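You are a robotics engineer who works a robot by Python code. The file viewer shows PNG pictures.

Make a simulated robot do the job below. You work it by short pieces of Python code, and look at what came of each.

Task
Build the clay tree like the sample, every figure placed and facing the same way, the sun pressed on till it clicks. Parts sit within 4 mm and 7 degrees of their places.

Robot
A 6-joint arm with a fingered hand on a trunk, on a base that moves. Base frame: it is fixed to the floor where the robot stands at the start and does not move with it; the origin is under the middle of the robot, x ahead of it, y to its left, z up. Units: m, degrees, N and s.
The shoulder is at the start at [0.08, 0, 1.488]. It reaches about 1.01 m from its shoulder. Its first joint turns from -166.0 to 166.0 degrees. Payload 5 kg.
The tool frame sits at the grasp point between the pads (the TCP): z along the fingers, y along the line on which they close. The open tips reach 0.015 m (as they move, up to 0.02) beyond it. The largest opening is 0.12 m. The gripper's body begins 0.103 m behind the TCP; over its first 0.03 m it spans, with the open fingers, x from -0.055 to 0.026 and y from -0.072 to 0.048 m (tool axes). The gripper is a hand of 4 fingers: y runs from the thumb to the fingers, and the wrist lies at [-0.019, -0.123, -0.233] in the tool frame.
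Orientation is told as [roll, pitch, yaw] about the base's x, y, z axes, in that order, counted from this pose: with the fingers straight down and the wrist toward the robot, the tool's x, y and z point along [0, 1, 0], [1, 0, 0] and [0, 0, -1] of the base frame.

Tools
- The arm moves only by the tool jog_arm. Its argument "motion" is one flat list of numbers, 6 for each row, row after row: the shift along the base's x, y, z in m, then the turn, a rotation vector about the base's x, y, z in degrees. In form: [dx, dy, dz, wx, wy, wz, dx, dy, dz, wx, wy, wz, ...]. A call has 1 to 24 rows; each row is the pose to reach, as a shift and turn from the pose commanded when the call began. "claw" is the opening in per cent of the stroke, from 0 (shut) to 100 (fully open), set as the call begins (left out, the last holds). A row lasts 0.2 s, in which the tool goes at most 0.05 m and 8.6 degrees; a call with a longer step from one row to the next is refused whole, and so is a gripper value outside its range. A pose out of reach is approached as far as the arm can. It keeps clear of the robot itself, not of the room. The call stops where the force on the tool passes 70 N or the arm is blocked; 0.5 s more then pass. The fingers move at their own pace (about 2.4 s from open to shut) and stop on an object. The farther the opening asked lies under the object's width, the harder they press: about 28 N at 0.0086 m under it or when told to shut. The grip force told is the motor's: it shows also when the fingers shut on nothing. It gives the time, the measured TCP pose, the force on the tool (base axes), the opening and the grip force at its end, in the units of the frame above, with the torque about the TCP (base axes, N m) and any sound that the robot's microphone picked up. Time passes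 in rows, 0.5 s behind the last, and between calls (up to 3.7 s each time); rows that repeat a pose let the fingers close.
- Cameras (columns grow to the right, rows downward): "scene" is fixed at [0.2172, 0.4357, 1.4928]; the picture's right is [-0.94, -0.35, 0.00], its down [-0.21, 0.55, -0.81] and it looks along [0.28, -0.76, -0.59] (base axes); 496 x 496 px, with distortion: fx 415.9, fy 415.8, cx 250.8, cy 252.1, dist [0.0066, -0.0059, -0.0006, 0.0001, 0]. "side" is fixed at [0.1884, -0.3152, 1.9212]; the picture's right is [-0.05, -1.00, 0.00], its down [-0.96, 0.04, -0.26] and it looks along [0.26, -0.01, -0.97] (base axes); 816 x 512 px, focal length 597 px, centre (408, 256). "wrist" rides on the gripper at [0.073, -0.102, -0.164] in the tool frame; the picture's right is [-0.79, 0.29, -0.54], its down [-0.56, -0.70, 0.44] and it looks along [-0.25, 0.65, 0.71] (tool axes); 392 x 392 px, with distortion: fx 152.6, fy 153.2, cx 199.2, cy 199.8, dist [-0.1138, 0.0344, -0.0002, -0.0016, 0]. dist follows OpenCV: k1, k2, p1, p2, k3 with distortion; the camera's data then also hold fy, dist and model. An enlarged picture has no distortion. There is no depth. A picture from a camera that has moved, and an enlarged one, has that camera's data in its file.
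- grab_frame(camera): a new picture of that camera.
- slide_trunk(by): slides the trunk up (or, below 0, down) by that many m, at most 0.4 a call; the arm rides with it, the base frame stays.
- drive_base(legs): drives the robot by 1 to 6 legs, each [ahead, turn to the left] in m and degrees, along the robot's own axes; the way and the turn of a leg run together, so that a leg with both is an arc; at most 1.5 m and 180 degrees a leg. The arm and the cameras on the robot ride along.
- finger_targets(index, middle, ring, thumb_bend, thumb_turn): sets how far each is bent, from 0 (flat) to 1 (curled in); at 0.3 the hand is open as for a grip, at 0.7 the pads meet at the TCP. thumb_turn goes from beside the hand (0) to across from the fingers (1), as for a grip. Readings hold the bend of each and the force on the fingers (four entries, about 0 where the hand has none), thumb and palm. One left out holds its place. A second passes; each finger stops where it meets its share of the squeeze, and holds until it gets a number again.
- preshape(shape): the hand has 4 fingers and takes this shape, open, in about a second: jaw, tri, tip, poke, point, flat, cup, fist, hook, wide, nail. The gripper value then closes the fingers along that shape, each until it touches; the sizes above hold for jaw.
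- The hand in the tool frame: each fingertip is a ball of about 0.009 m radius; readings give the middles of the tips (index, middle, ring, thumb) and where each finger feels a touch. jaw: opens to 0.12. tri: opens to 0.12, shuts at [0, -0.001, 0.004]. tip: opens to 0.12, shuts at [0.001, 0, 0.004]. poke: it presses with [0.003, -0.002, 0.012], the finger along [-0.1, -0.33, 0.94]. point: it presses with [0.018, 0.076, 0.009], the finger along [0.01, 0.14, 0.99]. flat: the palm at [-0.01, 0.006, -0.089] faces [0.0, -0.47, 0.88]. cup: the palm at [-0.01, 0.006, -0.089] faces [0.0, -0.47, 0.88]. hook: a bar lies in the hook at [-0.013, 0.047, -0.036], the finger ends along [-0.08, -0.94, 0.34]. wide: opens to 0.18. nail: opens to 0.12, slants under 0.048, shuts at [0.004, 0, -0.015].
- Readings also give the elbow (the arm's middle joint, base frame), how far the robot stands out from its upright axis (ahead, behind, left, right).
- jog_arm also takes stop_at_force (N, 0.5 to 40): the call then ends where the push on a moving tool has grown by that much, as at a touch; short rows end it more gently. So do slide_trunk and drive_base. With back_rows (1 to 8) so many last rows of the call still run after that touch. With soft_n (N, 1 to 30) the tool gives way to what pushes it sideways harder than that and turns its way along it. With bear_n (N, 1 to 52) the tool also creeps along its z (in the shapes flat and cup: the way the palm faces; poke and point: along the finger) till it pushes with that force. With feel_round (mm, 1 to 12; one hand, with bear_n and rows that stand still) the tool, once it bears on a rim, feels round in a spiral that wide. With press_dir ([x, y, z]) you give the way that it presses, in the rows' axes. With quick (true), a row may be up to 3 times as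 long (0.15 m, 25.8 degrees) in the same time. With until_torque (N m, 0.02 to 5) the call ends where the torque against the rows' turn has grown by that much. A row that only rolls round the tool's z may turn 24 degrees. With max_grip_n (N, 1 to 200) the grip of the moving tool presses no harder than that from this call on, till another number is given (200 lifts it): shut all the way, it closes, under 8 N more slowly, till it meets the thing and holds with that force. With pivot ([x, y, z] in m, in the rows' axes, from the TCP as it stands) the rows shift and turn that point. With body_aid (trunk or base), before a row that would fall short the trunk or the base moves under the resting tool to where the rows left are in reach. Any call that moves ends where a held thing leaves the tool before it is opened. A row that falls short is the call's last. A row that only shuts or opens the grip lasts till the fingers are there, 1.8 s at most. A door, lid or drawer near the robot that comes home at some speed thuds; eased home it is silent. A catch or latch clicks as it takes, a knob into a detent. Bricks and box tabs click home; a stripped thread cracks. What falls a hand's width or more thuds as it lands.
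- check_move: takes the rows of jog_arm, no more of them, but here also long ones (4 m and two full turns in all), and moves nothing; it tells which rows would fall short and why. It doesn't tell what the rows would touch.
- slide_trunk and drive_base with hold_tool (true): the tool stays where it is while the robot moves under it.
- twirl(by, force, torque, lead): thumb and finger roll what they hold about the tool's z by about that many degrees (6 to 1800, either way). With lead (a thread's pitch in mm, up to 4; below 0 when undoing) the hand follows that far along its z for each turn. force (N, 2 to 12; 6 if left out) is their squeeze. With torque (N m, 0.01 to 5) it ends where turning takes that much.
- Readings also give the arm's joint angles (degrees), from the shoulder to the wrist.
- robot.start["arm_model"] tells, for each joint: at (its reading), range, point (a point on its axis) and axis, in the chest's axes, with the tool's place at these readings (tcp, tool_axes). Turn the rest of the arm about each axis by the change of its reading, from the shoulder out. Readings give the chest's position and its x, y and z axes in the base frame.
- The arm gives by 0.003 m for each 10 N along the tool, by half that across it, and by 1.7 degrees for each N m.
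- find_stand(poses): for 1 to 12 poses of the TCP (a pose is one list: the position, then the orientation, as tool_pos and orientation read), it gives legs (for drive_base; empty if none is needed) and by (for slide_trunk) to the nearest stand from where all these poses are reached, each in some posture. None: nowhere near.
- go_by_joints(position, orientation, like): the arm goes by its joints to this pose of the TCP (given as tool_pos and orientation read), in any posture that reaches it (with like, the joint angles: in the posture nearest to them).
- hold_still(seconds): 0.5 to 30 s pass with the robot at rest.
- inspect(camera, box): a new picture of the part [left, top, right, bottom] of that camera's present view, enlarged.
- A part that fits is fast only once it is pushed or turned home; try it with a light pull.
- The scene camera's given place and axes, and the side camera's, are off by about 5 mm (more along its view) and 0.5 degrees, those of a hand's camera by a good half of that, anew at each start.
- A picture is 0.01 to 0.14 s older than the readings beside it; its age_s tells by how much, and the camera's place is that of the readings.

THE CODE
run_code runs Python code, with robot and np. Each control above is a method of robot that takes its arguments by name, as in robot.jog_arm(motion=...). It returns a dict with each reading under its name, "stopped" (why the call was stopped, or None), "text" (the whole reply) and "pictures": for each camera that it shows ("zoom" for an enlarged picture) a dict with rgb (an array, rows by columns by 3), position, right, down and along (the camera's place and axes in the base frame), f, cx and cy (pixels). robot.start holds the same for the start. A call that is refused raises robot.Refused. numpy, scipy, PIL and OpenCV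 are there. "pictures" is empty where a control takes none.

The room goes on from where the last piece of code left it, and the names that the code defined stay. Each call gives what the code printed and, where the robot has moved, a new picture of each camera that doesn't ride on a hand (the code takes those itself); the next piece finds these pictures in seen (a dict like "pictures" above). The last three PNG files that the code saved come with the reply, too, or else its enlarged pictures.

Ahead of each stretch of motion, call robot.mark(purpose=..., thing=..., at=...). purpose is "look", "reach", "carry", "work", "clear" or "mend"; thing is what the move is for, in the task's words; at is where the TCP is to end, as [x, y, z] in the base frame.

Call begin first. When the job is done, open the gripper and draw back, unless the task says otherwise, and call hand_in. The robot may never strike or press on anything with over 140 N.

Request:
begin()

```text
The code runs in /workdir/runs/start0.
clock: 0.0
tool_pos: [0.2215, -0.4873, 1.0503]
orientation: [0.0, 0.0, 0.1]
wrist_force: [-0.2, -0.5, -0.1]
wrist_torque: [-0.02, 0.0, 0.01]
gripper_width: 0.1197
grasp_force: 0.1
shape: jaw
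bend: [0.3, 0.3, 0.3, 0.3, 0.97]
finger forces: [0.1, 0.0, 0.1, 0.1, 0.0, 0.0]
fingertips: [[0.0079, 0.068, 0.0043], [-0.0146, 0.0683, 0.0043], [-0.0361, 0.0685, -0.0002], [0.0001, -0.0689, 0.0013]]
joint angles: [87.8, 24.0, 0.0, 98.8, 41.3, -114.4, -67.3]
elbow: [0.0888, -0.2033, 1.1307]
trunk travel left (down, up): [-0.767, 0.073]
robot x, y, heading: [0.0013, -0.0031, -0.0]
stands out: [0.314, 0.296, 0.338, 0.561]
chest position: [0.0002, -0.0009, 1.4884]
chest axes: [[1.0, 0.0, 0.0], [0.0, 1.0, 0.0002], [0.0, -0.0002, 1.0]]
at 0 s; pictures: scene, side
```

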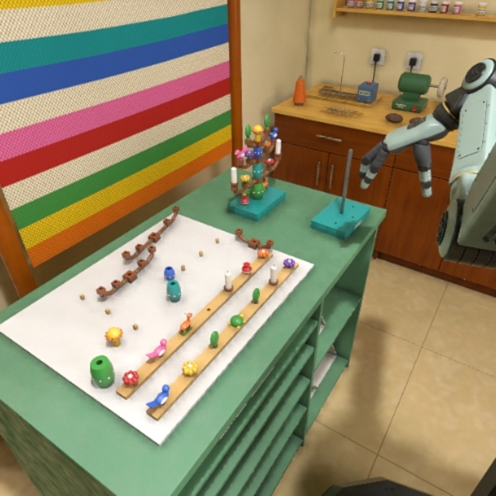

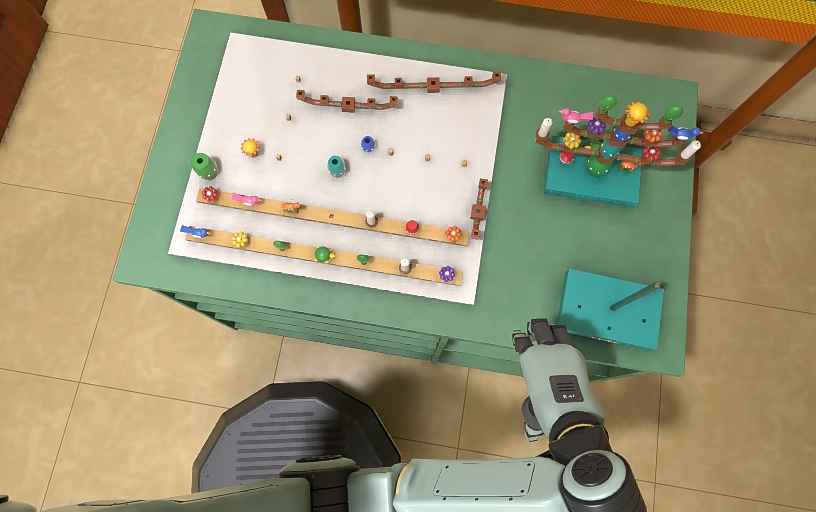

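```python
import numpy as np, json
from PIL import Image
print(robot.start.keys())
for k,v in robot.start.items():
    if k not in('pictures','text'): print(k, v)
for c,p in robot.start['pictures'].items():
    print(c,{k:(v if k!='rgb' else v.shape) for k,v in p.items()})
r=robot.inspect(camera='side',box=[520,80,720,220])
print(r['text']); print({k:(v if k!='rgb' else v.shape) for k,v in r['pictures']['zoom'].items()})
r=robot.inspect(camera='scene',box=[200,105,320,225])
print({k:(v if k!='rgb' else v.shape) for k,v in r['pictures']['zoom'].items()})
```

```text
dict_keys(['stopped', 'text', 'clock', 'tool_pos', 'orientation', 'wrist_force', 'wrist_torque', 'gripper_width', 'grasp_force', 'shape', 'bend', 'finger forces', 'fingertips', 'joint angles', 'elbow', 'trunk travel left (down, up)', 'robot x, y, heading', 'stands out', 'chest position', 'chest axes', 'pictures', 'arm_model'])
stopped None
clock 0.0
tool_pos [0.2215, -0.4873, 1.0503]
orientation [0.0, 0.0, 0.1]
wrist_force [-0.2, -0.5, -0.1]
wrist_torque [-0.02, 0.0, 0.01]
gripper_width 0.1197
grasp_force 0.1
shape jaw
bend [0.3, 0.3, 0.3, 0.3, 0.97]
finger forces [0.1, 0.0, 0.1, 0.1, 0.0, 0.0]
fingertips [[0.0079, 0.068, 0.0043], [-0.0146, 0.0683, 0.0043], [-0.0361, 0.0685, -0.0002], [0.0001, -0.0689, 0.0013]]
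joint angles [87.8, 24.0, 0.0, 98.8, 41.3, -114.4, -67.3]
elbow [0.0888, -0.2033, 1.1307]
trunk travel left (down, up) [-0.767, 0.073]
robot x, y, heading [0.0013, -0.0031, -0.0]
stands out [0.314, 0.296, 0.338, 0.561]
chest position [0.0002, -0.0009, 1.4884]
chest axes [[1.0, 0.0, 0.0], [0.0, 1.0, 0.0002], [0.0, -0.0002, 1.0]]
arm_model {'at': [87.84, 24.0, 0.0, 98.79, 41.34, -114.41, -67.31], 'range': [[-164.0, 164.0], [-66.0, 124.0], [0.0, 0.0], [2.0, 147.0], [-164.0, 164.0], [-115.0, 115.0], [-172.0, 172.0]], 'point': [[0.0799, 0.0003, 0.1051], [0.0799, 0.0003, 0.0001], [0.0818, -0.0494, -0.1115], [0.0875, -0.2006, -0.3561], [0.0918, -0.3129, -0.3297], [0.0991, -0.5071, -0.2045], [0.1412, -0.5071, -0.2604]], 'axis': [[0.0, -0.0002, -1.0], [-0.9993, -0.0377, 0.0], [0.0, 0.0, 0.0], [-0.9993, -0.0377, 0.0], [0.0317, -0.84, 0.5417], [-0.7367, -0.3859, -0.5553], [0.602, -0.0002, -0.7985]], 'slides': [False, False, False, False, False, False, False], 'tcp': [0.2221, -0.4877, -0.4375], 'tool_axes': [[0.0, 1.0, -0.0002], [1.0, 0.0, 0.0002], [0.0002, -0.0002, -1.0]]}
scene {'position': array([0.2172, 0.4357, 1.4928]), 'right': array([-0.9362, -0.3516,  0.    ]), 'down': array([-0.2071,  0.5514, -0.8081]), 'along': array([ 0.2841, -0.7566, -0.589 ]), 'f': 415.9, 'cx': 250.8, 'cy': 252.1, 'fy': 415.8, 'dist': array([ 0.0066, -0.0059, -0.0006,  0.0001,  0.    ]), 'model': 'radial', 'age_s': 0.071, 'rgb': (496, 496, 3)}
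wrist {'position': array([ 0.1211, -0.4147,  1.2132]), 'right': array([ 0.2892, -0.7888,  0.5424]), 'down': array([-0.7003, -0.5606, -0.442 ]), 'along': array([ 0.6526, -0.2519, -0.7145]), 'f': 152.6, 'cx': 199.2, 'cy': 199.8, 'fy': 153.2, 'dist': array([-0.1138,  0.0344, -0.0002, -0.0016,  0.    ]), 'model': 'radial', 'age_s': 0.045, 'rgb': (392, 392, 3)}
side {'position': array([ 0.1884, -0.3152,  1.9212]), 'right': array([-0.0466, -0.9989,  0.    ]), 'down': array([-0.965 ,  0.045 , -0.2583]), 'along': array([ 0.2581, -0.012 , -0.9661]), 'f': 597.4, 'cx': 408.0, 'cy': 256.0, 'age_s': 0.086, 'rgb': (512, 816, 3)}
3.66 times; it has an f, cx and cy of its own
{'position': array([ 0.1884, -0.3152,  1.9212]), 'right': array([-0.0466, -0.9989,  0.    ]), 'down': array([-0.965 ,  0.045 , -0.2583]), 'along': array([ 0.2581, -0.012 , -0.9661]), 'f': 2184.7, 'cx': -367.3, 'cy': 643.7, 'age_s': 0.086, 'rgb': (512, 816, 3)}
{'position': array([0.2172, 0.4357, 1.4928]), 'right': array([-0.9362, -0.3516,  0.    ]), 'down': array([-0.2071,  0.5514, -0.8081]), 'along': array([ 0.2841, -0.7566, -0.589 ]), 'f': 1719.7, 'cx': 209.7, 'cy': 607.7, 'age_s': 0.071, 'rgb': (496, 496, 3)}
at 0 s; pictures: 002_zoom.png, 003_zoom.png
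```

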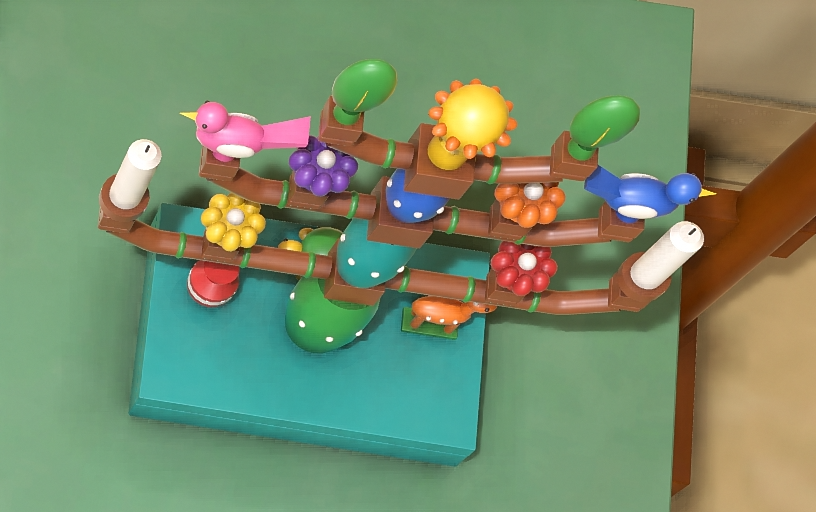

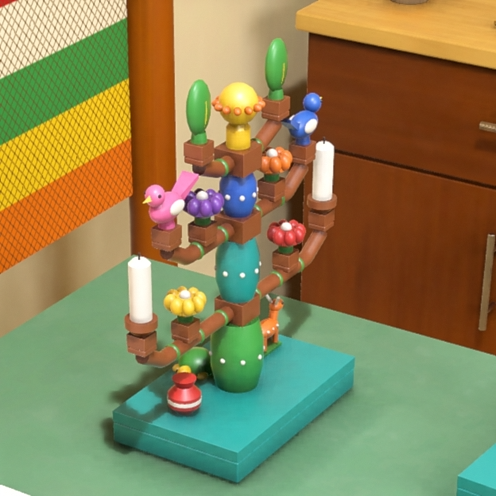

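```python
Z={}
def zoom(cam,box,name):
    r=robot.inspect(camera=cam,box=list(map(int,box)))
    p=r['pictures']['zoom']; Z[name]=p
    Image.fromarray(p['rgb']).save(name+'.png')
    print(name,p['f'],p['cx'],p['cy'],p['rgb'].shape)
    return p
zoom('side',[170,120,350,290],'s_left')
zoom('side',[330,130,510,300],'s_right')
zoom('side',[280,50,520,130],'s_branch')
```

```text
s_left 1799.2 853.7 409.6 (512, 816, 3)
s_right 1799.2 371.9 379.5 (512, 816, 3)
s_branch 2031.1 435.2 820.4 (512, 816, 3)
at 0 s; pictures: s_left.png, s_right.png, s_branch.png
```

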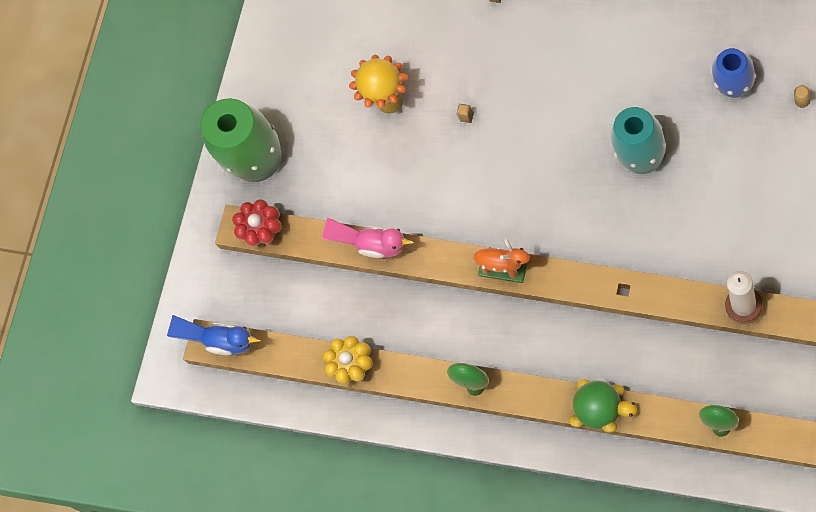

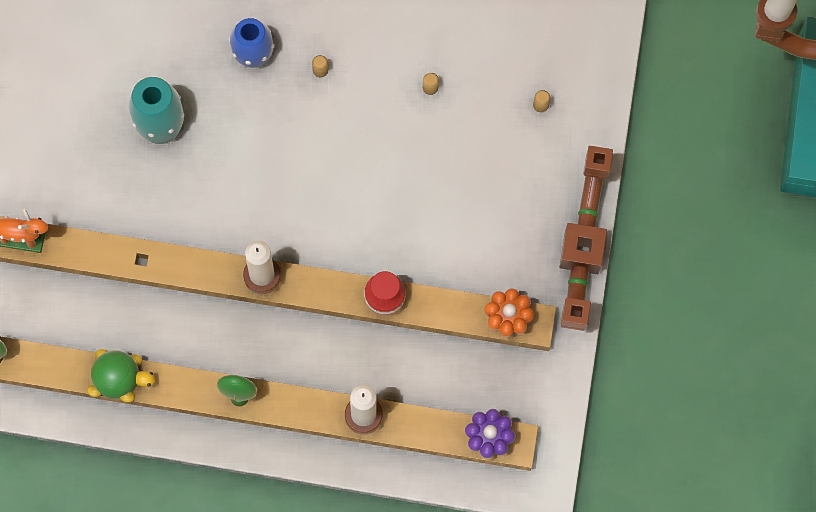

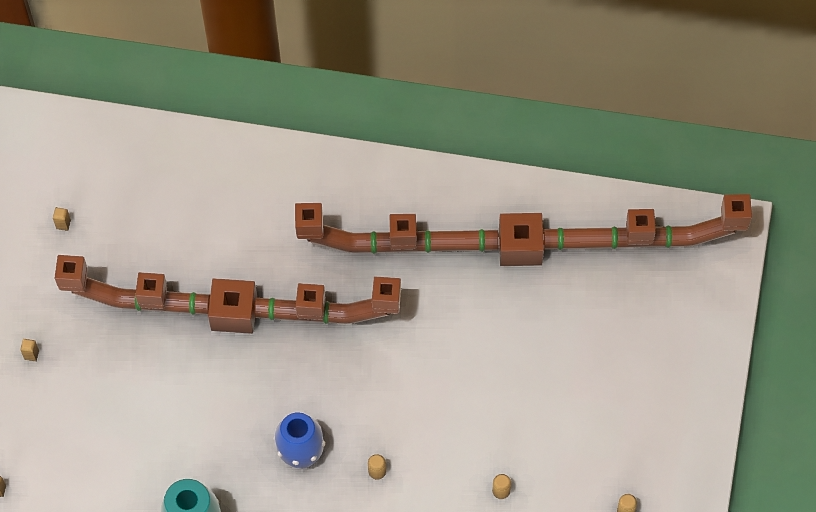

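```python
zoom('scene',[80,310,210,430],'c_near')
zoom('scene',[185,220,315,350],'c_far')
zoom('scene',[70,195,230,335],'c_branch')
```

```text
c_near 1587.5 651.5 -202.1 (496, 496, 3)
c_far 1586.5 251.0 122.3 (496, 496, 3)
c_branch 1290.6 560.4 207.8 (496, 496, 3)
at 0 s; pictures: c_near.png, c_far.png, c_branch.png
```

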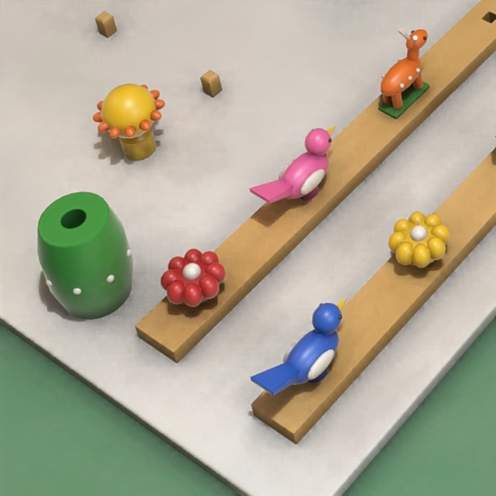

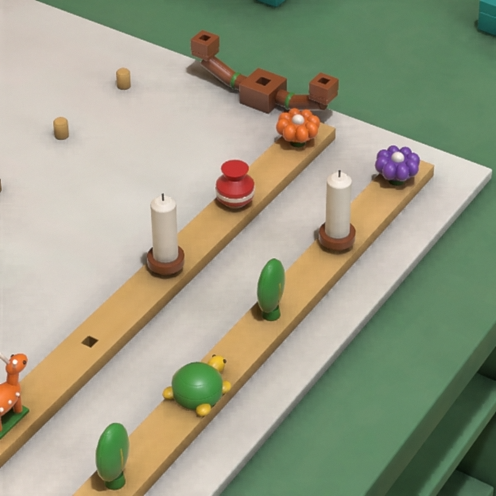

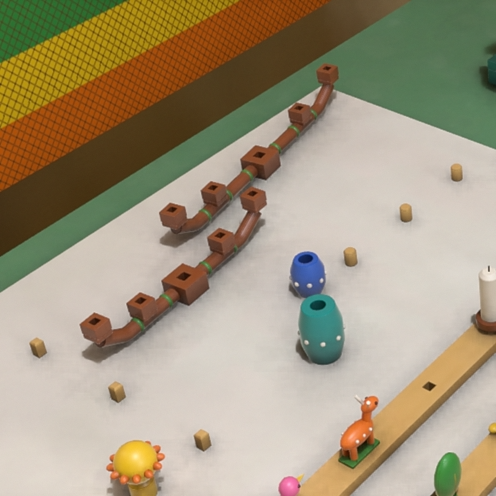

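```python
zoom('scene',[290,135,400,245],'c_base')
zoom('side',[540,255,690,360],'s_base')
r=robot.grab_frame(camera='wrist'); Image.fromarray(r['pictures']['wrist']['rgb']).resize((784,784),Image.LANCZOS).save('w0.png')
```

```text
c_base 1875.9 -176.5 527.8 (496, 496, 3)
s_base 2913.0 -601.4 4.9 (512, 816, 3)
at 0 s; pictures: c_base.png, s_base.png, w0.png
```

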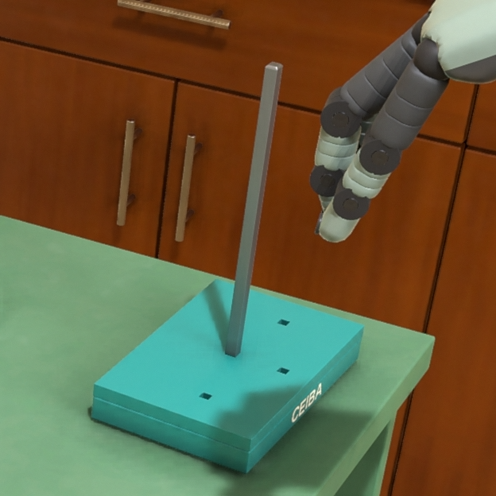

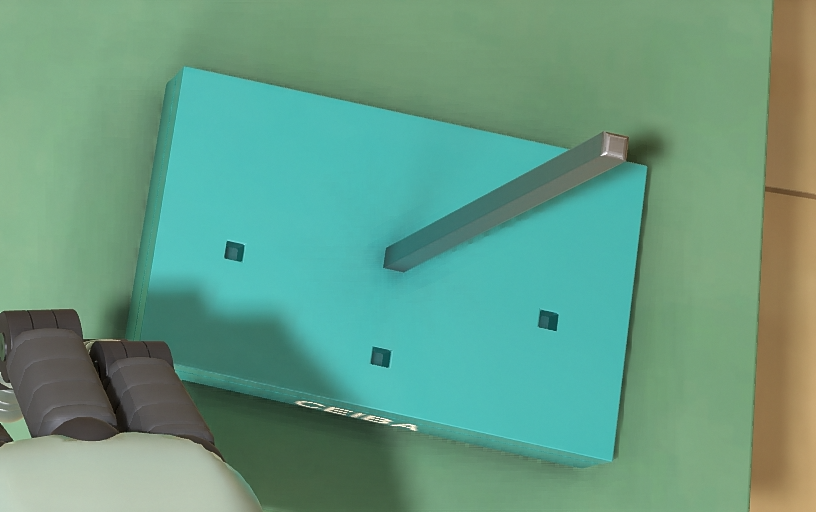

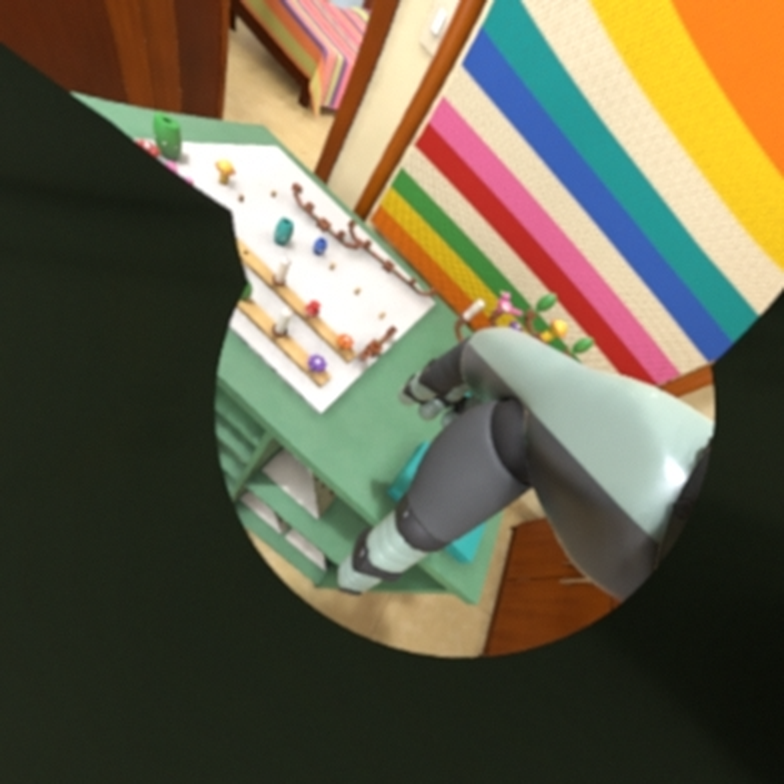

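```python
def zoomc(cam,cx,cy,name,k=6):
    if cam=='side': w,h=816/k,512/k
    elif cam=='scene': w,h=496/k,496/k
    else: w,h=392/k,392/k
    box=[int(round(cx-w/2)),int(round(cy-h/2)),int(round(cx-w/2))+int(w),int(round(cy-h/2))+int(h)]
    return zoom(cam,box,name)
zoomc('side',590,150,'sm1'); zoomc('side',650,140,'sm2')
p=zoomc('scene',256,182,'sm3')
Image.fromarray(p['rgb']).resize((992,992),Image.LANCZOS).save('sm3.png')
```

```text
sm1 3584.3 -684.0 895.0 (512, 816, 3)
sm2 3584.3 -1044.0 955.0 (512, 816, 3)
sm3 2514.8 216.5 671.5 (496, 496, 3)
at 0 s; pictures: sm1.png, sm2.png, sm3.png
```

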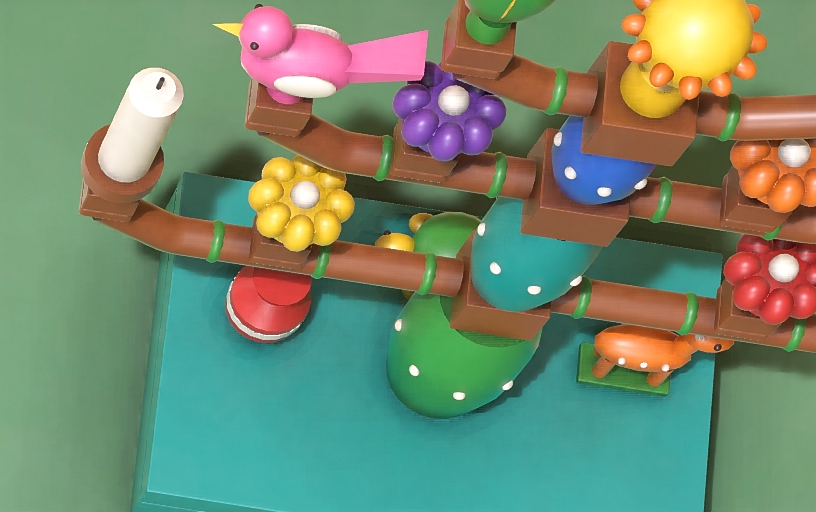

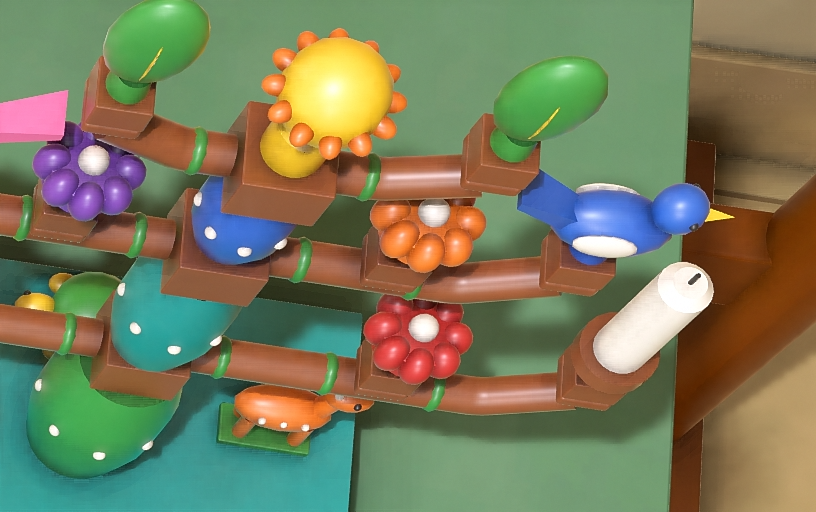

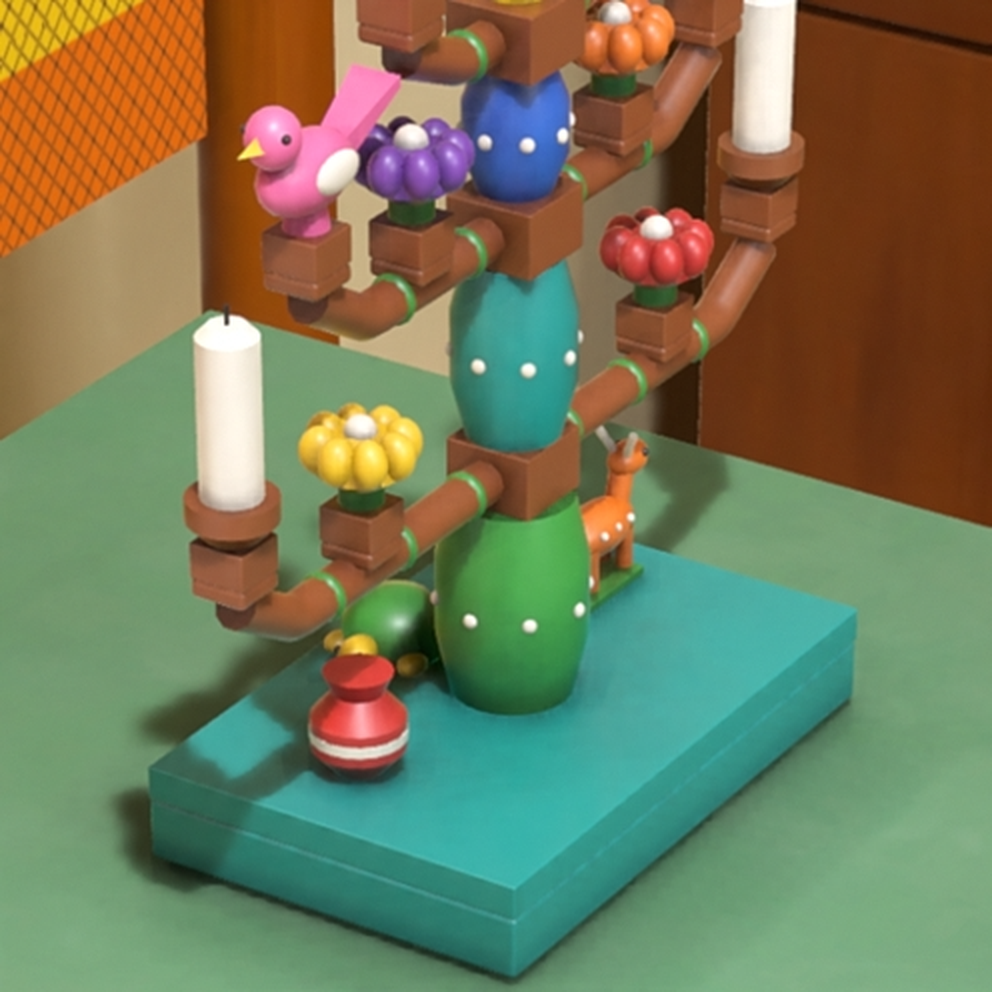

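```python
zoomc('side',240,218,'r1'); zoomc('side',335,238,'r2'); zoomc('side',435,245,'r3')
```

```text
r1 3584.3 1416.0 487.0 (512, 816, 3)
r2 3584.3 846.0 367.0 (512, 816, 3)
r3 3584.3 246.0 325.0 (512, 816, 3)
at 0 s; pictures: r1.png, r2.png, r3.png
```

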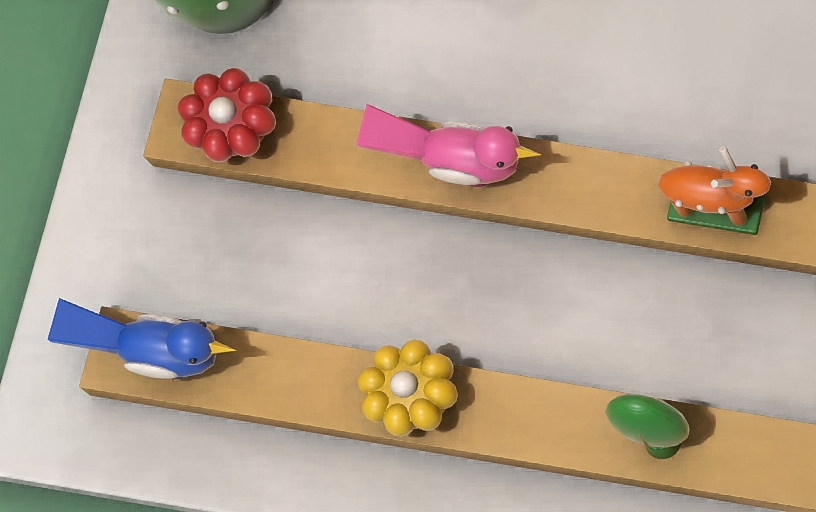

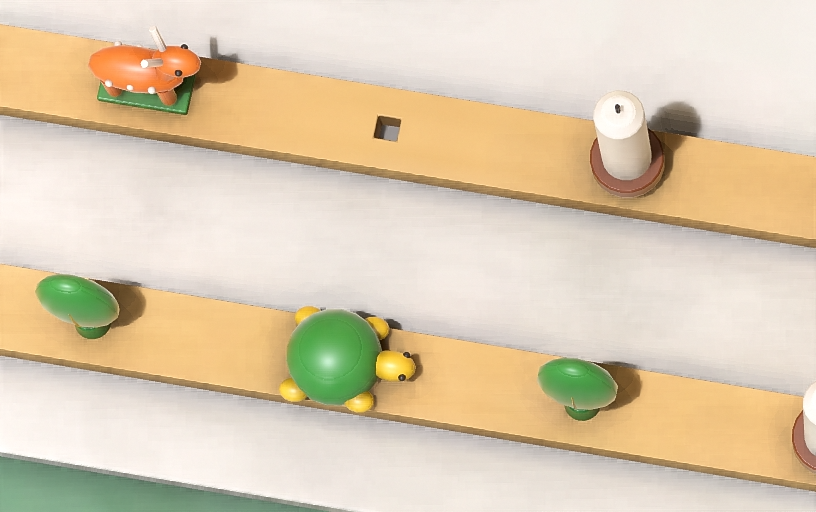

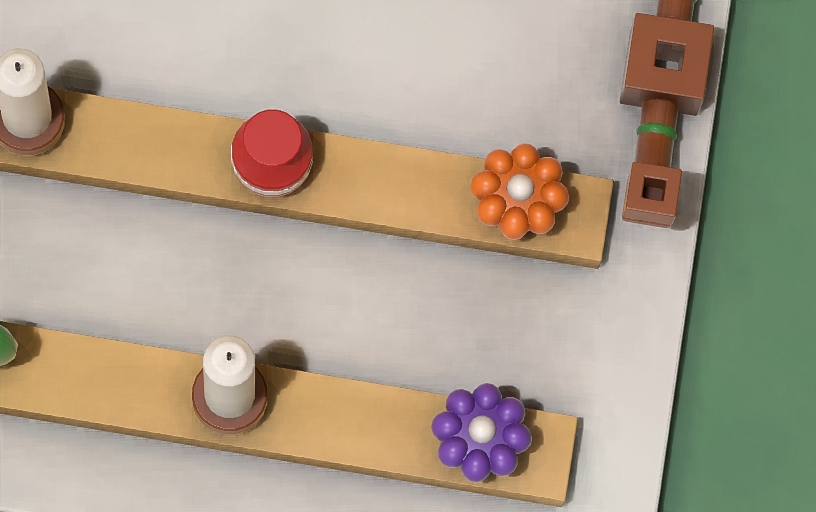

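```python
def big(p,name,s=2):
    im=Image.fromarray(p['rgb']); im.resize((im.width*s,im.height*s),Image.LANCZOS).save(name+'.png')
big(zoomc('scene',256,145,'sm4'),'sm4')
big(zoomc('scene',218,322,'r4'),'r4')
big(zoomc('scene',262,268,'r5'),'r5')
```

```text
sm4 2514.8 216.5 894.9 (496, 496, 3)
r4 2514.8 446.3 -174.9 (496, 496, 3)
r5 2514.8 180.1 151.6 (496, 496, 3)
at 0 s; pictures: sm4.png, r4.png, r5.png
```

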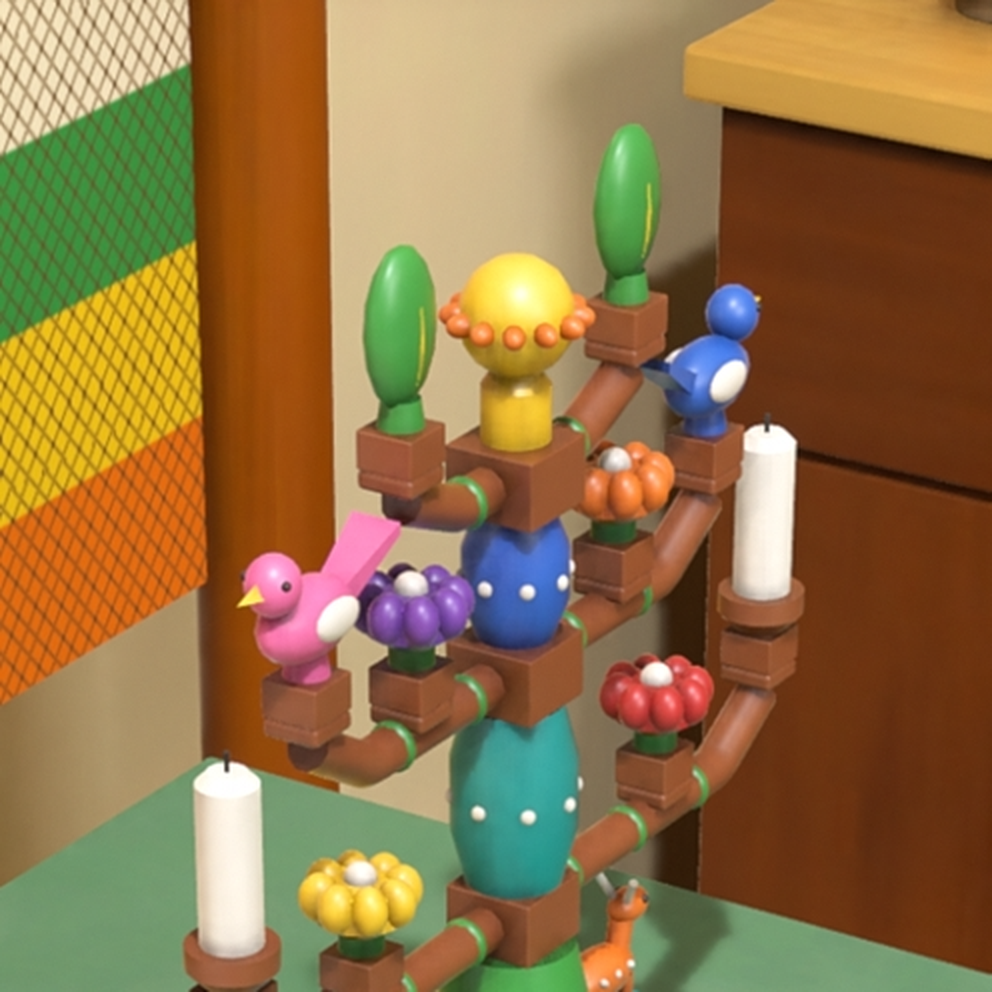

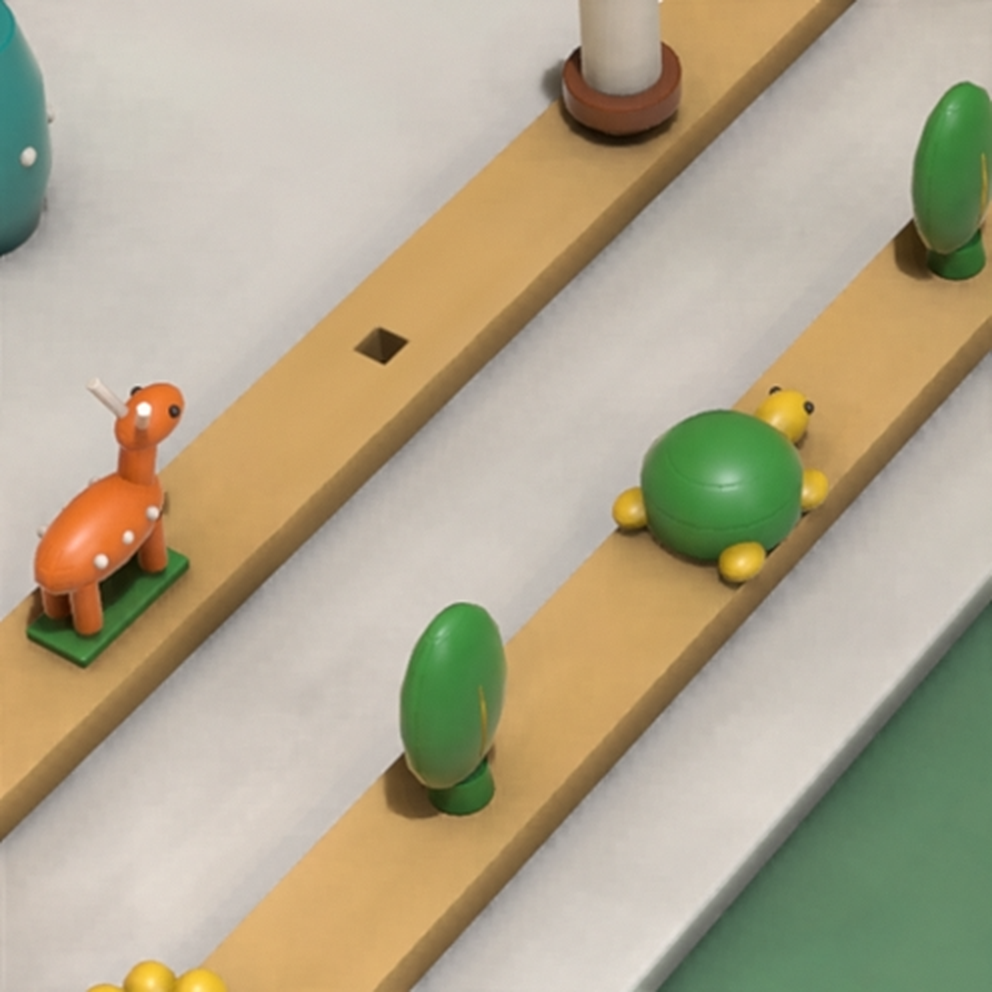

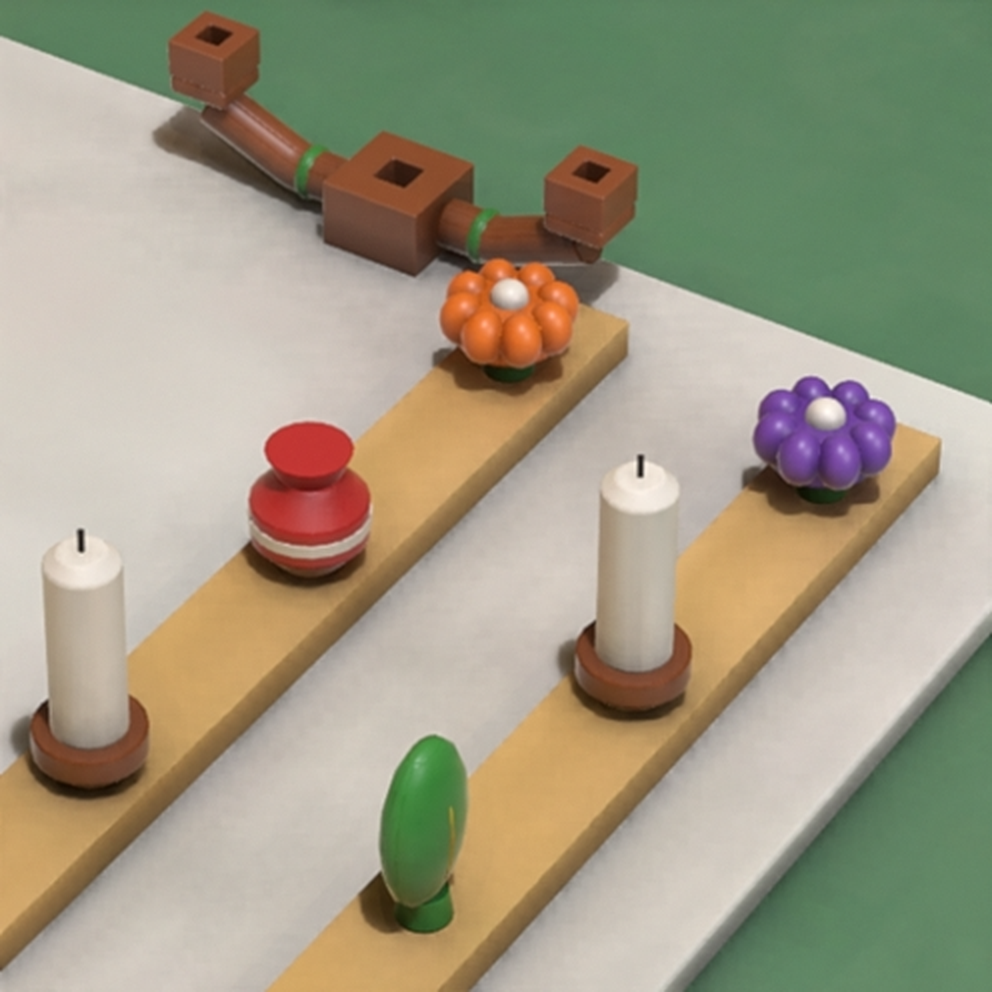

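```python
import cv2
from scipy.spatial.transform import Rotation as Rot
from scipy.optimize import least_squares
from PIL import ImageDraw
S0=robot.start
CAM0={c:(np.array(S0['pictures'][c]['position'],float),np.array([S0['pictures'][c][k] for k in('right','down','along')],float)) for c in('scene','side')}
def ortho(R):
    u,s,vt=np.linalg.svd(R); return u@vt
CAM0={c:(p,ortho(R)) for c,(p,R) in CAM0.items()}
CAL={'scene':np.zeros(6),'side':np.zeros(6)}
def campose(c,cal=None):
    d=(cal or CAL)[c]; p,R=CAM0[c]
    return p+d[:3], R@Rot.from_rotvec(d[3:]).as_matrix().T
def camof(p): return 'side' if abs(p['position'][2]-1.92)<0.05 else 'scene'
def nrm(p,uv): return np.array([(uv[0]-p['cx'])/p['f'],(uv[1]-p['cy'])/p['f']])
def projn(c,X,cal=None):
    p,R=campose(c,cal); q=(np.asarray(X,float)-p)@R.T
    return q[...,:2]/q[...,2:3]
def proj(p,X):
    return projn(camof(p),X)*p['f']+np.array([p['cx'],p['cy']])
def rayn(c,n,cal=None):
    p,R=campose(c,cal); d=R.T@np.array([n[0],n[1],1.]); return p,d/np.linalg.norm(d)
def onz(p,uv,z):
    o,d=rayn(camof(p),nrm(p,uv)); return o+d*(z-o[2])/d[2]
def trin(obs,cal=None):
    A=np.zeros((3,3));b=np.zeros(3);rs=[]
    for c,n in obs:
        o,d=rayn(c,n,cal); M=np.eye(3)-np.outer(d,d); A+=M;b+=M@o; rs.append((o,M))
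    X=np.linalg.solve(A,b); return X,sum(np.linalg.norm(M@(X-o)) for o,M in rs)
def tri(p1,uv1,p2,uv2): return trin([(camof(p1),nrm(p1,uv1)),(camof(p2),nrm(p2,uv2))])
def snap(cam,X,k=6):
    n=projn(cam,X); P=S0['pictures'][cam]
    u,v=n*P['f']+np.array([P['cx'],P['cy']])
    W,H=(816,512) if cam=='side' else (496,496)
    w,h=int(W/k),int(H/k)
    l=int(np.clip(round(u-w/2),0,W-w)); t=int(np.clip(round(v-h/2),0,H-h))
    return robot.inspect(camera=cam,box=[l,t,l+w,t+h])['pictures']['zoom']
def crop(p,c,h=40,s=6,marks=(),lines=(),gam=1.0):
    # enlarged crop with pixel ticks
    hx,hy=(h,h) if np.isscalar(h) else h
    l,t=int(round(c[0]-hx)),int(round(c[1]-hy))
    a=p['rgb']
    if gam!=1: a=(255*(a/255.)**gam).astype(np.uint8)
    im=Image.fromarray(a).crop((l,t,l+2*hx,t+2*hy)).resize((2*hx*s,2*hy*s),Image.BICUBIC)
    d=ImageDraw.Draw(im); st=10 if s>=4 else (20 if s>=2 else 50)
    for x in range((l//st+1)*st,l+2*hx,st):
        d.line([((x-l)*s,0),((x-l)*s,6)],fill=(255,255,0)); d.text(((x-l)*s+2,6),str(x),fill=(255,255,0))
    for y in range((t//st+1)*st,t+2*hy,st):
        d.line([(0,(y-t)*s),(6,(y-t)*s)],fill=(255,255,0)); d.text((8,(y-t)*s-5),str(y),fill=(255,255,0))
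    for m in marks:
        x,y=(m[0]-l)*s,(m[1]-t)*s
        d.line([(x-5,y),(x+5,y)],fill=(255,0,255)); d.line([(x,y-5),(x,y+5)],fill=(255,0,255))
    for L in lines:
        d.line([((m[0]-l)*s,(m[1]-t)*s) for m in L],fill=(0,255,255))
    return im
def sheet(ims,name,cols=3):
    w=max(i.width for i in ims);h=max(i.height for i in ims); rows=(len(ims)+cols-1)//cols
    S=Image.new('RGB',(w*min(cols,len(ims)),h*rows))
    for k,i in enumerate(ims): S.paste(i,((k%cols)*w,(k//cols)*h))
    S.save(name+'.png')
np.set_printoptions(precision=4,suppress=True,linewidth=160)
pts={
'rodtop':('s_base',(616,146),'c_base',(274,66)),
'hL':('s_base',(234,251),'c_base',(206,396)),
'hR':('s_base',(548,320),'c_base',(284,322)),
'hF':('s_base',(381,357),'c_base',(283,371)),
'bFL':('s_base',(184,67),'c_base',(94,386)),
'bNR':('s_base',(612,460),'c_base',(364,325)),
'rackhole':('r2',(387,128),'r4',(191,172.5)),
'orange':('r3',(520,187),'r5',(254.5,147.5)),
'purple':('r3',(482,429),'r5',(412.5,207)),
'red':('r1',(222,109),'c_near',(191,271)),
'yellow':('r1',(404,384),'c_near',(418,233)),
'syel':('sm1',(305,194),'sm3',(180,214)),
'sred':('sm2',(424,327),'sm3',(328,114)),
'spur':('sm2',(94,159),'sm4',(205,292)),
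'greentop':('s_left',(227,122),'c_near',(73,218)),
'tealtop':('s_left',(634,125),'c_branch',(319,303)),
'bluetop':('s_left',(731,62),'c_branch',(308,258)),
'hubL':('s_branch',(521,232),'c_branch',(260,155)),
'hubM':('s_branch',(231,299),'c_branch',(185,277)),
'hubS':('r3',(669,55),'r5',(199,87)),
}
for k,(a,u,b,v) in pts.items(): print(k,*tri(Z[a],u,Z[b],v))
```

```text
rodtop [ 0.3531 -0.6994  1.0407] 0.01561409698198531
hL [ 0.3593 -0.6393  0.834 ] 0.017096716935686915
hR [ 0.3273 -0.7532  0.8354] 0.017610877152379148
hF [ 0.3169 -0.6895  0.8336] 0.016988032656047126
bFL [ 0.4321 -0.6296  0.8318] 0.01654704435054908
bNR [ 0.2743 -0.7693  0.8348] 0.017797423829060795
rackhole [ 0.5622 -0.1854  0.8192] 0.014494952003885677
orange [ 0.51   -0.4176  0.8413] 0.015094960076774768
purple [ 0.4325 -0.4005  0.841 ] 0.015193860408720606
red [0.6151 0.0477 0.8367] 0.012998306116674695
yellow [ 0.5196 -0.0128  0.8372] 0.013159881462222293
syel [ 0.6452 -0.6331  0.9404] 0.01477214777032786
sred [ 0.6141 -0.7714  0.9418] 0.01541598480566243
spur [ 0.6401 -0.656   1.0087] 0.014236601329303876
greentop [0.6711 0.0578 0.8648] 0.012848596966071085
tealtop [ 0.6578 -0.199   0.8612] 0.014180442331761297
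bluetop [ 0.7053 -0.2613  0.8459] 0.015622494440418421
hubL [ 0.8359 -0.399   0.8296] 0.015091004842471178
hubM [ 0.8007 -0.2238  0.8272] 0.015017059760979728
hubS [ 0.5554 -0.4695  0.8294] 0.015518666096579422
at 0 s; pictures: none, as the robot has not moved
```

```python
R0=np.array([[0,1,0],[1,0,0],[0,0,-1.]]).T
def Rof(o): return Rot.from_euler('xyz',o,degrees=True).as_matrix()@R0
def oof(R): return Rot.from_matrix(R@R0.T).as_euler('xyz',degrees=True)
def pose(r): return np.array(r['tool_pos'],float),Rof(r['orientation'])
def tips(r):
    p,R=pose(r); return p+np.array(r['fingertips'])@R.T
T=tips(S0); print(T)
a=snap('scene',[0.2215,-0.4873,1.08],5); b=snap('side',[0.24,-0.4873,1.15],3.2)
Z['h0c']=a;Z['h0s']=b
crop(a,(248,248),248,2,marks=proj(a,T)).save('a.png')
crop(b,(408,256),(408,256),1,marks=proj(b,T)).save('b.png')
print(proj(a,T),proj(b,T))
```

```text
[[ 0.2895 -0.4793  1.046 ]
 [ 0.2898 -0.5018  1.046 ]
 [ 0.2901 -0.5233  1.0505]
 [ 0.1526 -0.4873  1.049 ]]
[[ 81.0306 297.9194]
 [ 87.6184 277.5552]
 [ 95.3489 250.2422]
 [391.0999 333.0938]] [[329.1992 165.9366]
 [378.1842 162.8967]
 [427.1947 158.9253]
 [378.0651 477.6947]]
at 0 s; pictures: a.png, b.png
```

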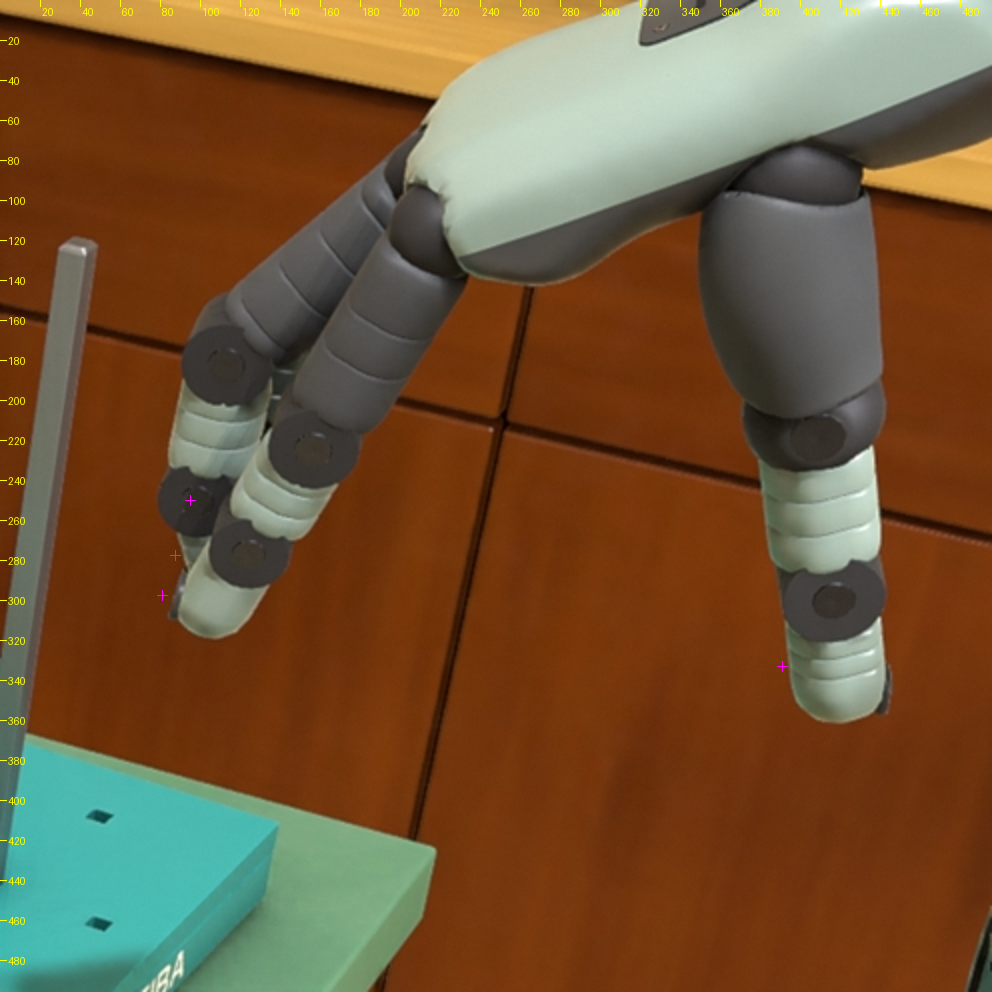

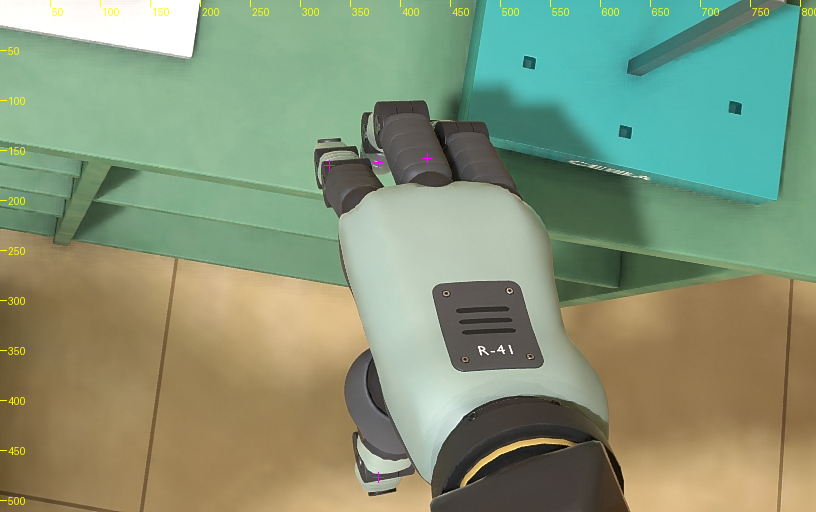

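```python
AM=S0['arm_model']; IDX=[0,1,3,4,5,6]
AT=np.array(AM['at'])[IDX]; RNG=np.array(AM['range'])[IDX]; PT=np.array(AM['point'])[IDX]; AX=np.array(AM['axis'])[IDX]; AX/=np.linalg.norm(AX,axis=1)[:,None]
TC=np.array(AM['tcp']); TA=ortho(np.array(AM['tool_axes']).T)
def rod(a,t):
    K=np.array([[0,-a[2],a[1]],[a[2],0,-a[0]],[-a[1],a[0],0]]); return np.eye(3)+np.sin(t)*K+(1-np.cos(t))*K@K
def fk(q,chest):
    R=np.eye(3);t=np.zeros(3);ps=[];ax=[]
    for i in range(6):
        ps.append(R@PT[i]+t+chest);ax.append(R@AX[i])
        Ri=rod(AX[i],np.radians(q[i]-AT[i])); t=R@(PT[i]-Ri@PT[i])+t; R=R@Ri
    return R@TC+t+chest,R@TA,np.array(ps),np.array(ax)
def ik(p,R,chest,q0,it=60):
    q=np.array(q0,float)
    for _ in range(it):
        x,Rx,ps,ax=fk(q,chest)
        e=np.r_[p-x,0.3*Rot.from_matrix(R@Rx.T).as_rotvec()]
        if np.linalg.norm(e)<2e-5: break
        J=np.r_[np.cross(ax,x-ps).T,0.3*ax.T]
        dq=J.T@np.linalg.solve(J@J.T+1e-5*np.eye(6),e)
        m=np.abs(dq).max()
        if m>0.35: dq*=0.35/m
        q+=np.degrees(dq)
    return q,np.linalg.norm(e)
def margin(q): return np.minimum(q-RNG[:,0],RNG[:,1]-q).min()
def allik(p,R,chest,n=30):
    rs=np.random.RandomState(0);out=[]
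    for k in range(n):
        q,e=ik(p,R,chest,rs.uniform(RNG[:,0],RNG[:,1]))
        q=(q+180)%360-180
        if e<1e-4 and margin(q)>0 and not any(np.abs(q-o).max()<1 for o in out): out.append(q)
    return out
CH=np.array(S0['chest position'])
x,R,ps,ax=fk(AT,CH); print(x,ps,ax,sep='\n')
print((ps-x)@R, ax@R)
def Rg(yaw,tilt=0,pitch=0):
    # yaw about z; tilt>0: hand leans away from tool +x; pitch>0: hand leans to the thumb side
    return Rot.from_euler('z',yaw,degrees=True).as_matrix()@Rot.from_euler('x',tilt,degrees=True).as_matrix()@Rot.from_euler('y',-pitch,degrees=True).as_matrix()@R0
print(Rg(0,30))
for dz in (0,-0.15,-0.3):
  for nm,p in (('base',[0.35,-0.70,0.87]),('top',[0.35,-0.70,1.08]),('rackL',[0.55,0.03,0.84]),('far',[0.83,-0.4,0.83])):
    for yaw in (-98,-8,82,172):
        print(dz,nm,yaw,[np.round(q).astype(int).tolist() for q in allik(np.array(p),Rg(yaw),CH+[0,0,dz],14)])
```

```text
[ 0.2223 -0.4886  1.0509]
[[ 0.0801 -0.0006  1.5935]
 [ 0.0801 -0.0006  1.4885]
 [ 0.0877 -0.2015  1.1323]
 [ 0.092  -0.3138  1.1587]
 [ 0.0993 -0.508   1.2839]
 [ 0.1414 -0.508   1.228 ]]
[[ 0.     -0.0002 -1.    ]
 [-0.9993 -0.0377  0.    ]
 [-0.9993 -0.0377  0.    ]
 [ 0.0317 -0.84    0.5417]
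 [-0.7367 -0.3859 -0.5553]
 [ 0.602  -0.0002 -0.7985]]
[[ 0.4879 -0.1421 -0.5427]
 [ 0.4879 -0.1421 -0.4377]
 [ 0.2871 -0.1346 -0.0815]
 [ 0.1748 -0.1303 -0.1079]
 [-0.0194 -0.123  -0.233 ]
 [-0.0194 -0.0809 -0.1771]] [[-0.     -0.0002  1.    ]
 [-0.0377 -0.9993 -0.0002]
 [-0.0377 -0.9993 -0.0002]
 [-0.8401  0.0318 -0.5415]
 [-0.3858 -0.7368  0.5552]
 [-0.      0.6018  0.7986]]
[[ 0.     1.     0.   ]
 [ 0.866  0.     0.5  ]
 [ 0.5    0.    -0.866]]
0 base -98 [[65, 45, 30, -27, -46, 47], [65, 45, 30, 153, 46, -133]]
0 base -8 []
0 base 82 []
0 base 172 []
0 top -98 [[65, 43, 70, -19, -81, 31], [65, 43, 70, 161, 81, -149]]
0 top -8 [[78, 61, 34, 35, -82, -71], [78, 61, 34, -145, 82, 109]]
0 top 82 []
0 top 172 []
0 rackL -98 [[-18, 16, 74, -34, -106, 111], [-18, 16, 74, 146, 106, -69]]
0 rackL -8 [[-5, -5, 100, -9, -59, 15]]
0 rackL 82 [[11, 15, 77, 37, -93, -92], [11, 15, 77, -143, 93, 88]]
0 rackL 172 [[-3, 36, 42, 7, -114, -168]]
0 far -98 []
0 far -8 []
0 far 82 []
0 far 172 []
-0.15 base -98 [[65, 41, 64, -20, -73, 33], [65, 41, 64, 160, 73, -147]]
-0.15 base -8 []
-0.15 base 82 []
-0.15 base 172 []
-0.15 top -98 [[65, 53, 77, -19, -97, 25], [65, 53, 77, 161, 97, -155]]
-0.15 top -8 [[78, 67, 47, 35, -98, -61], [78, 67, 47, -145, 98, 119]]
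-0.15 top 82 []
-0.15 top 172 []
-0.15 rackL -98 []
-0.15 rackL -8 [[-5, 0, 121, -8, -85, 11]]
-0.15 rackL 82 [[11, 17, 98, 40, -112, -76], [11, 17, 98, -140, 112, 104]]
-0.15 rackL 172 []
-0.15 far -98 []
-0.15 far -8 []
-0.15 far 82 []
-0.15 far 172 []
-0.3 base -98 [[65, 48, 75, -19, -91, 27], [65, 48, 75, 161, 91, -153]]
-0.3 base -8 [[78, 63, 44, 35, -93, -64], [78, 63, 44, -145, 93, 116]]
-0.3 base 82 []
-0.3 base 172 []
-0.3 top -98 [[65, 68, 73, -20, -108, 21], [65, 68, 73, 160, 108, -159]]
-0.3 top -8 [[78, 81, 41, 36, -105, -55], [78, 81, 41, -144, 105, 125]]
-0.3 top 82 []
-0.3 top 172 []
-0.3 rackL -98 []
-0.3 rackL -8 [[-5, 14, 135, -8, -112, 7]]
-0.3 rackL 82 []
-0.3 rackL 172 []
-0.3 far -98 []
-0.3 far -8 []
-0.3 far 82 []
-0.3 far 172 []
at 0 s; pictures: none, as the robot has not moved
```

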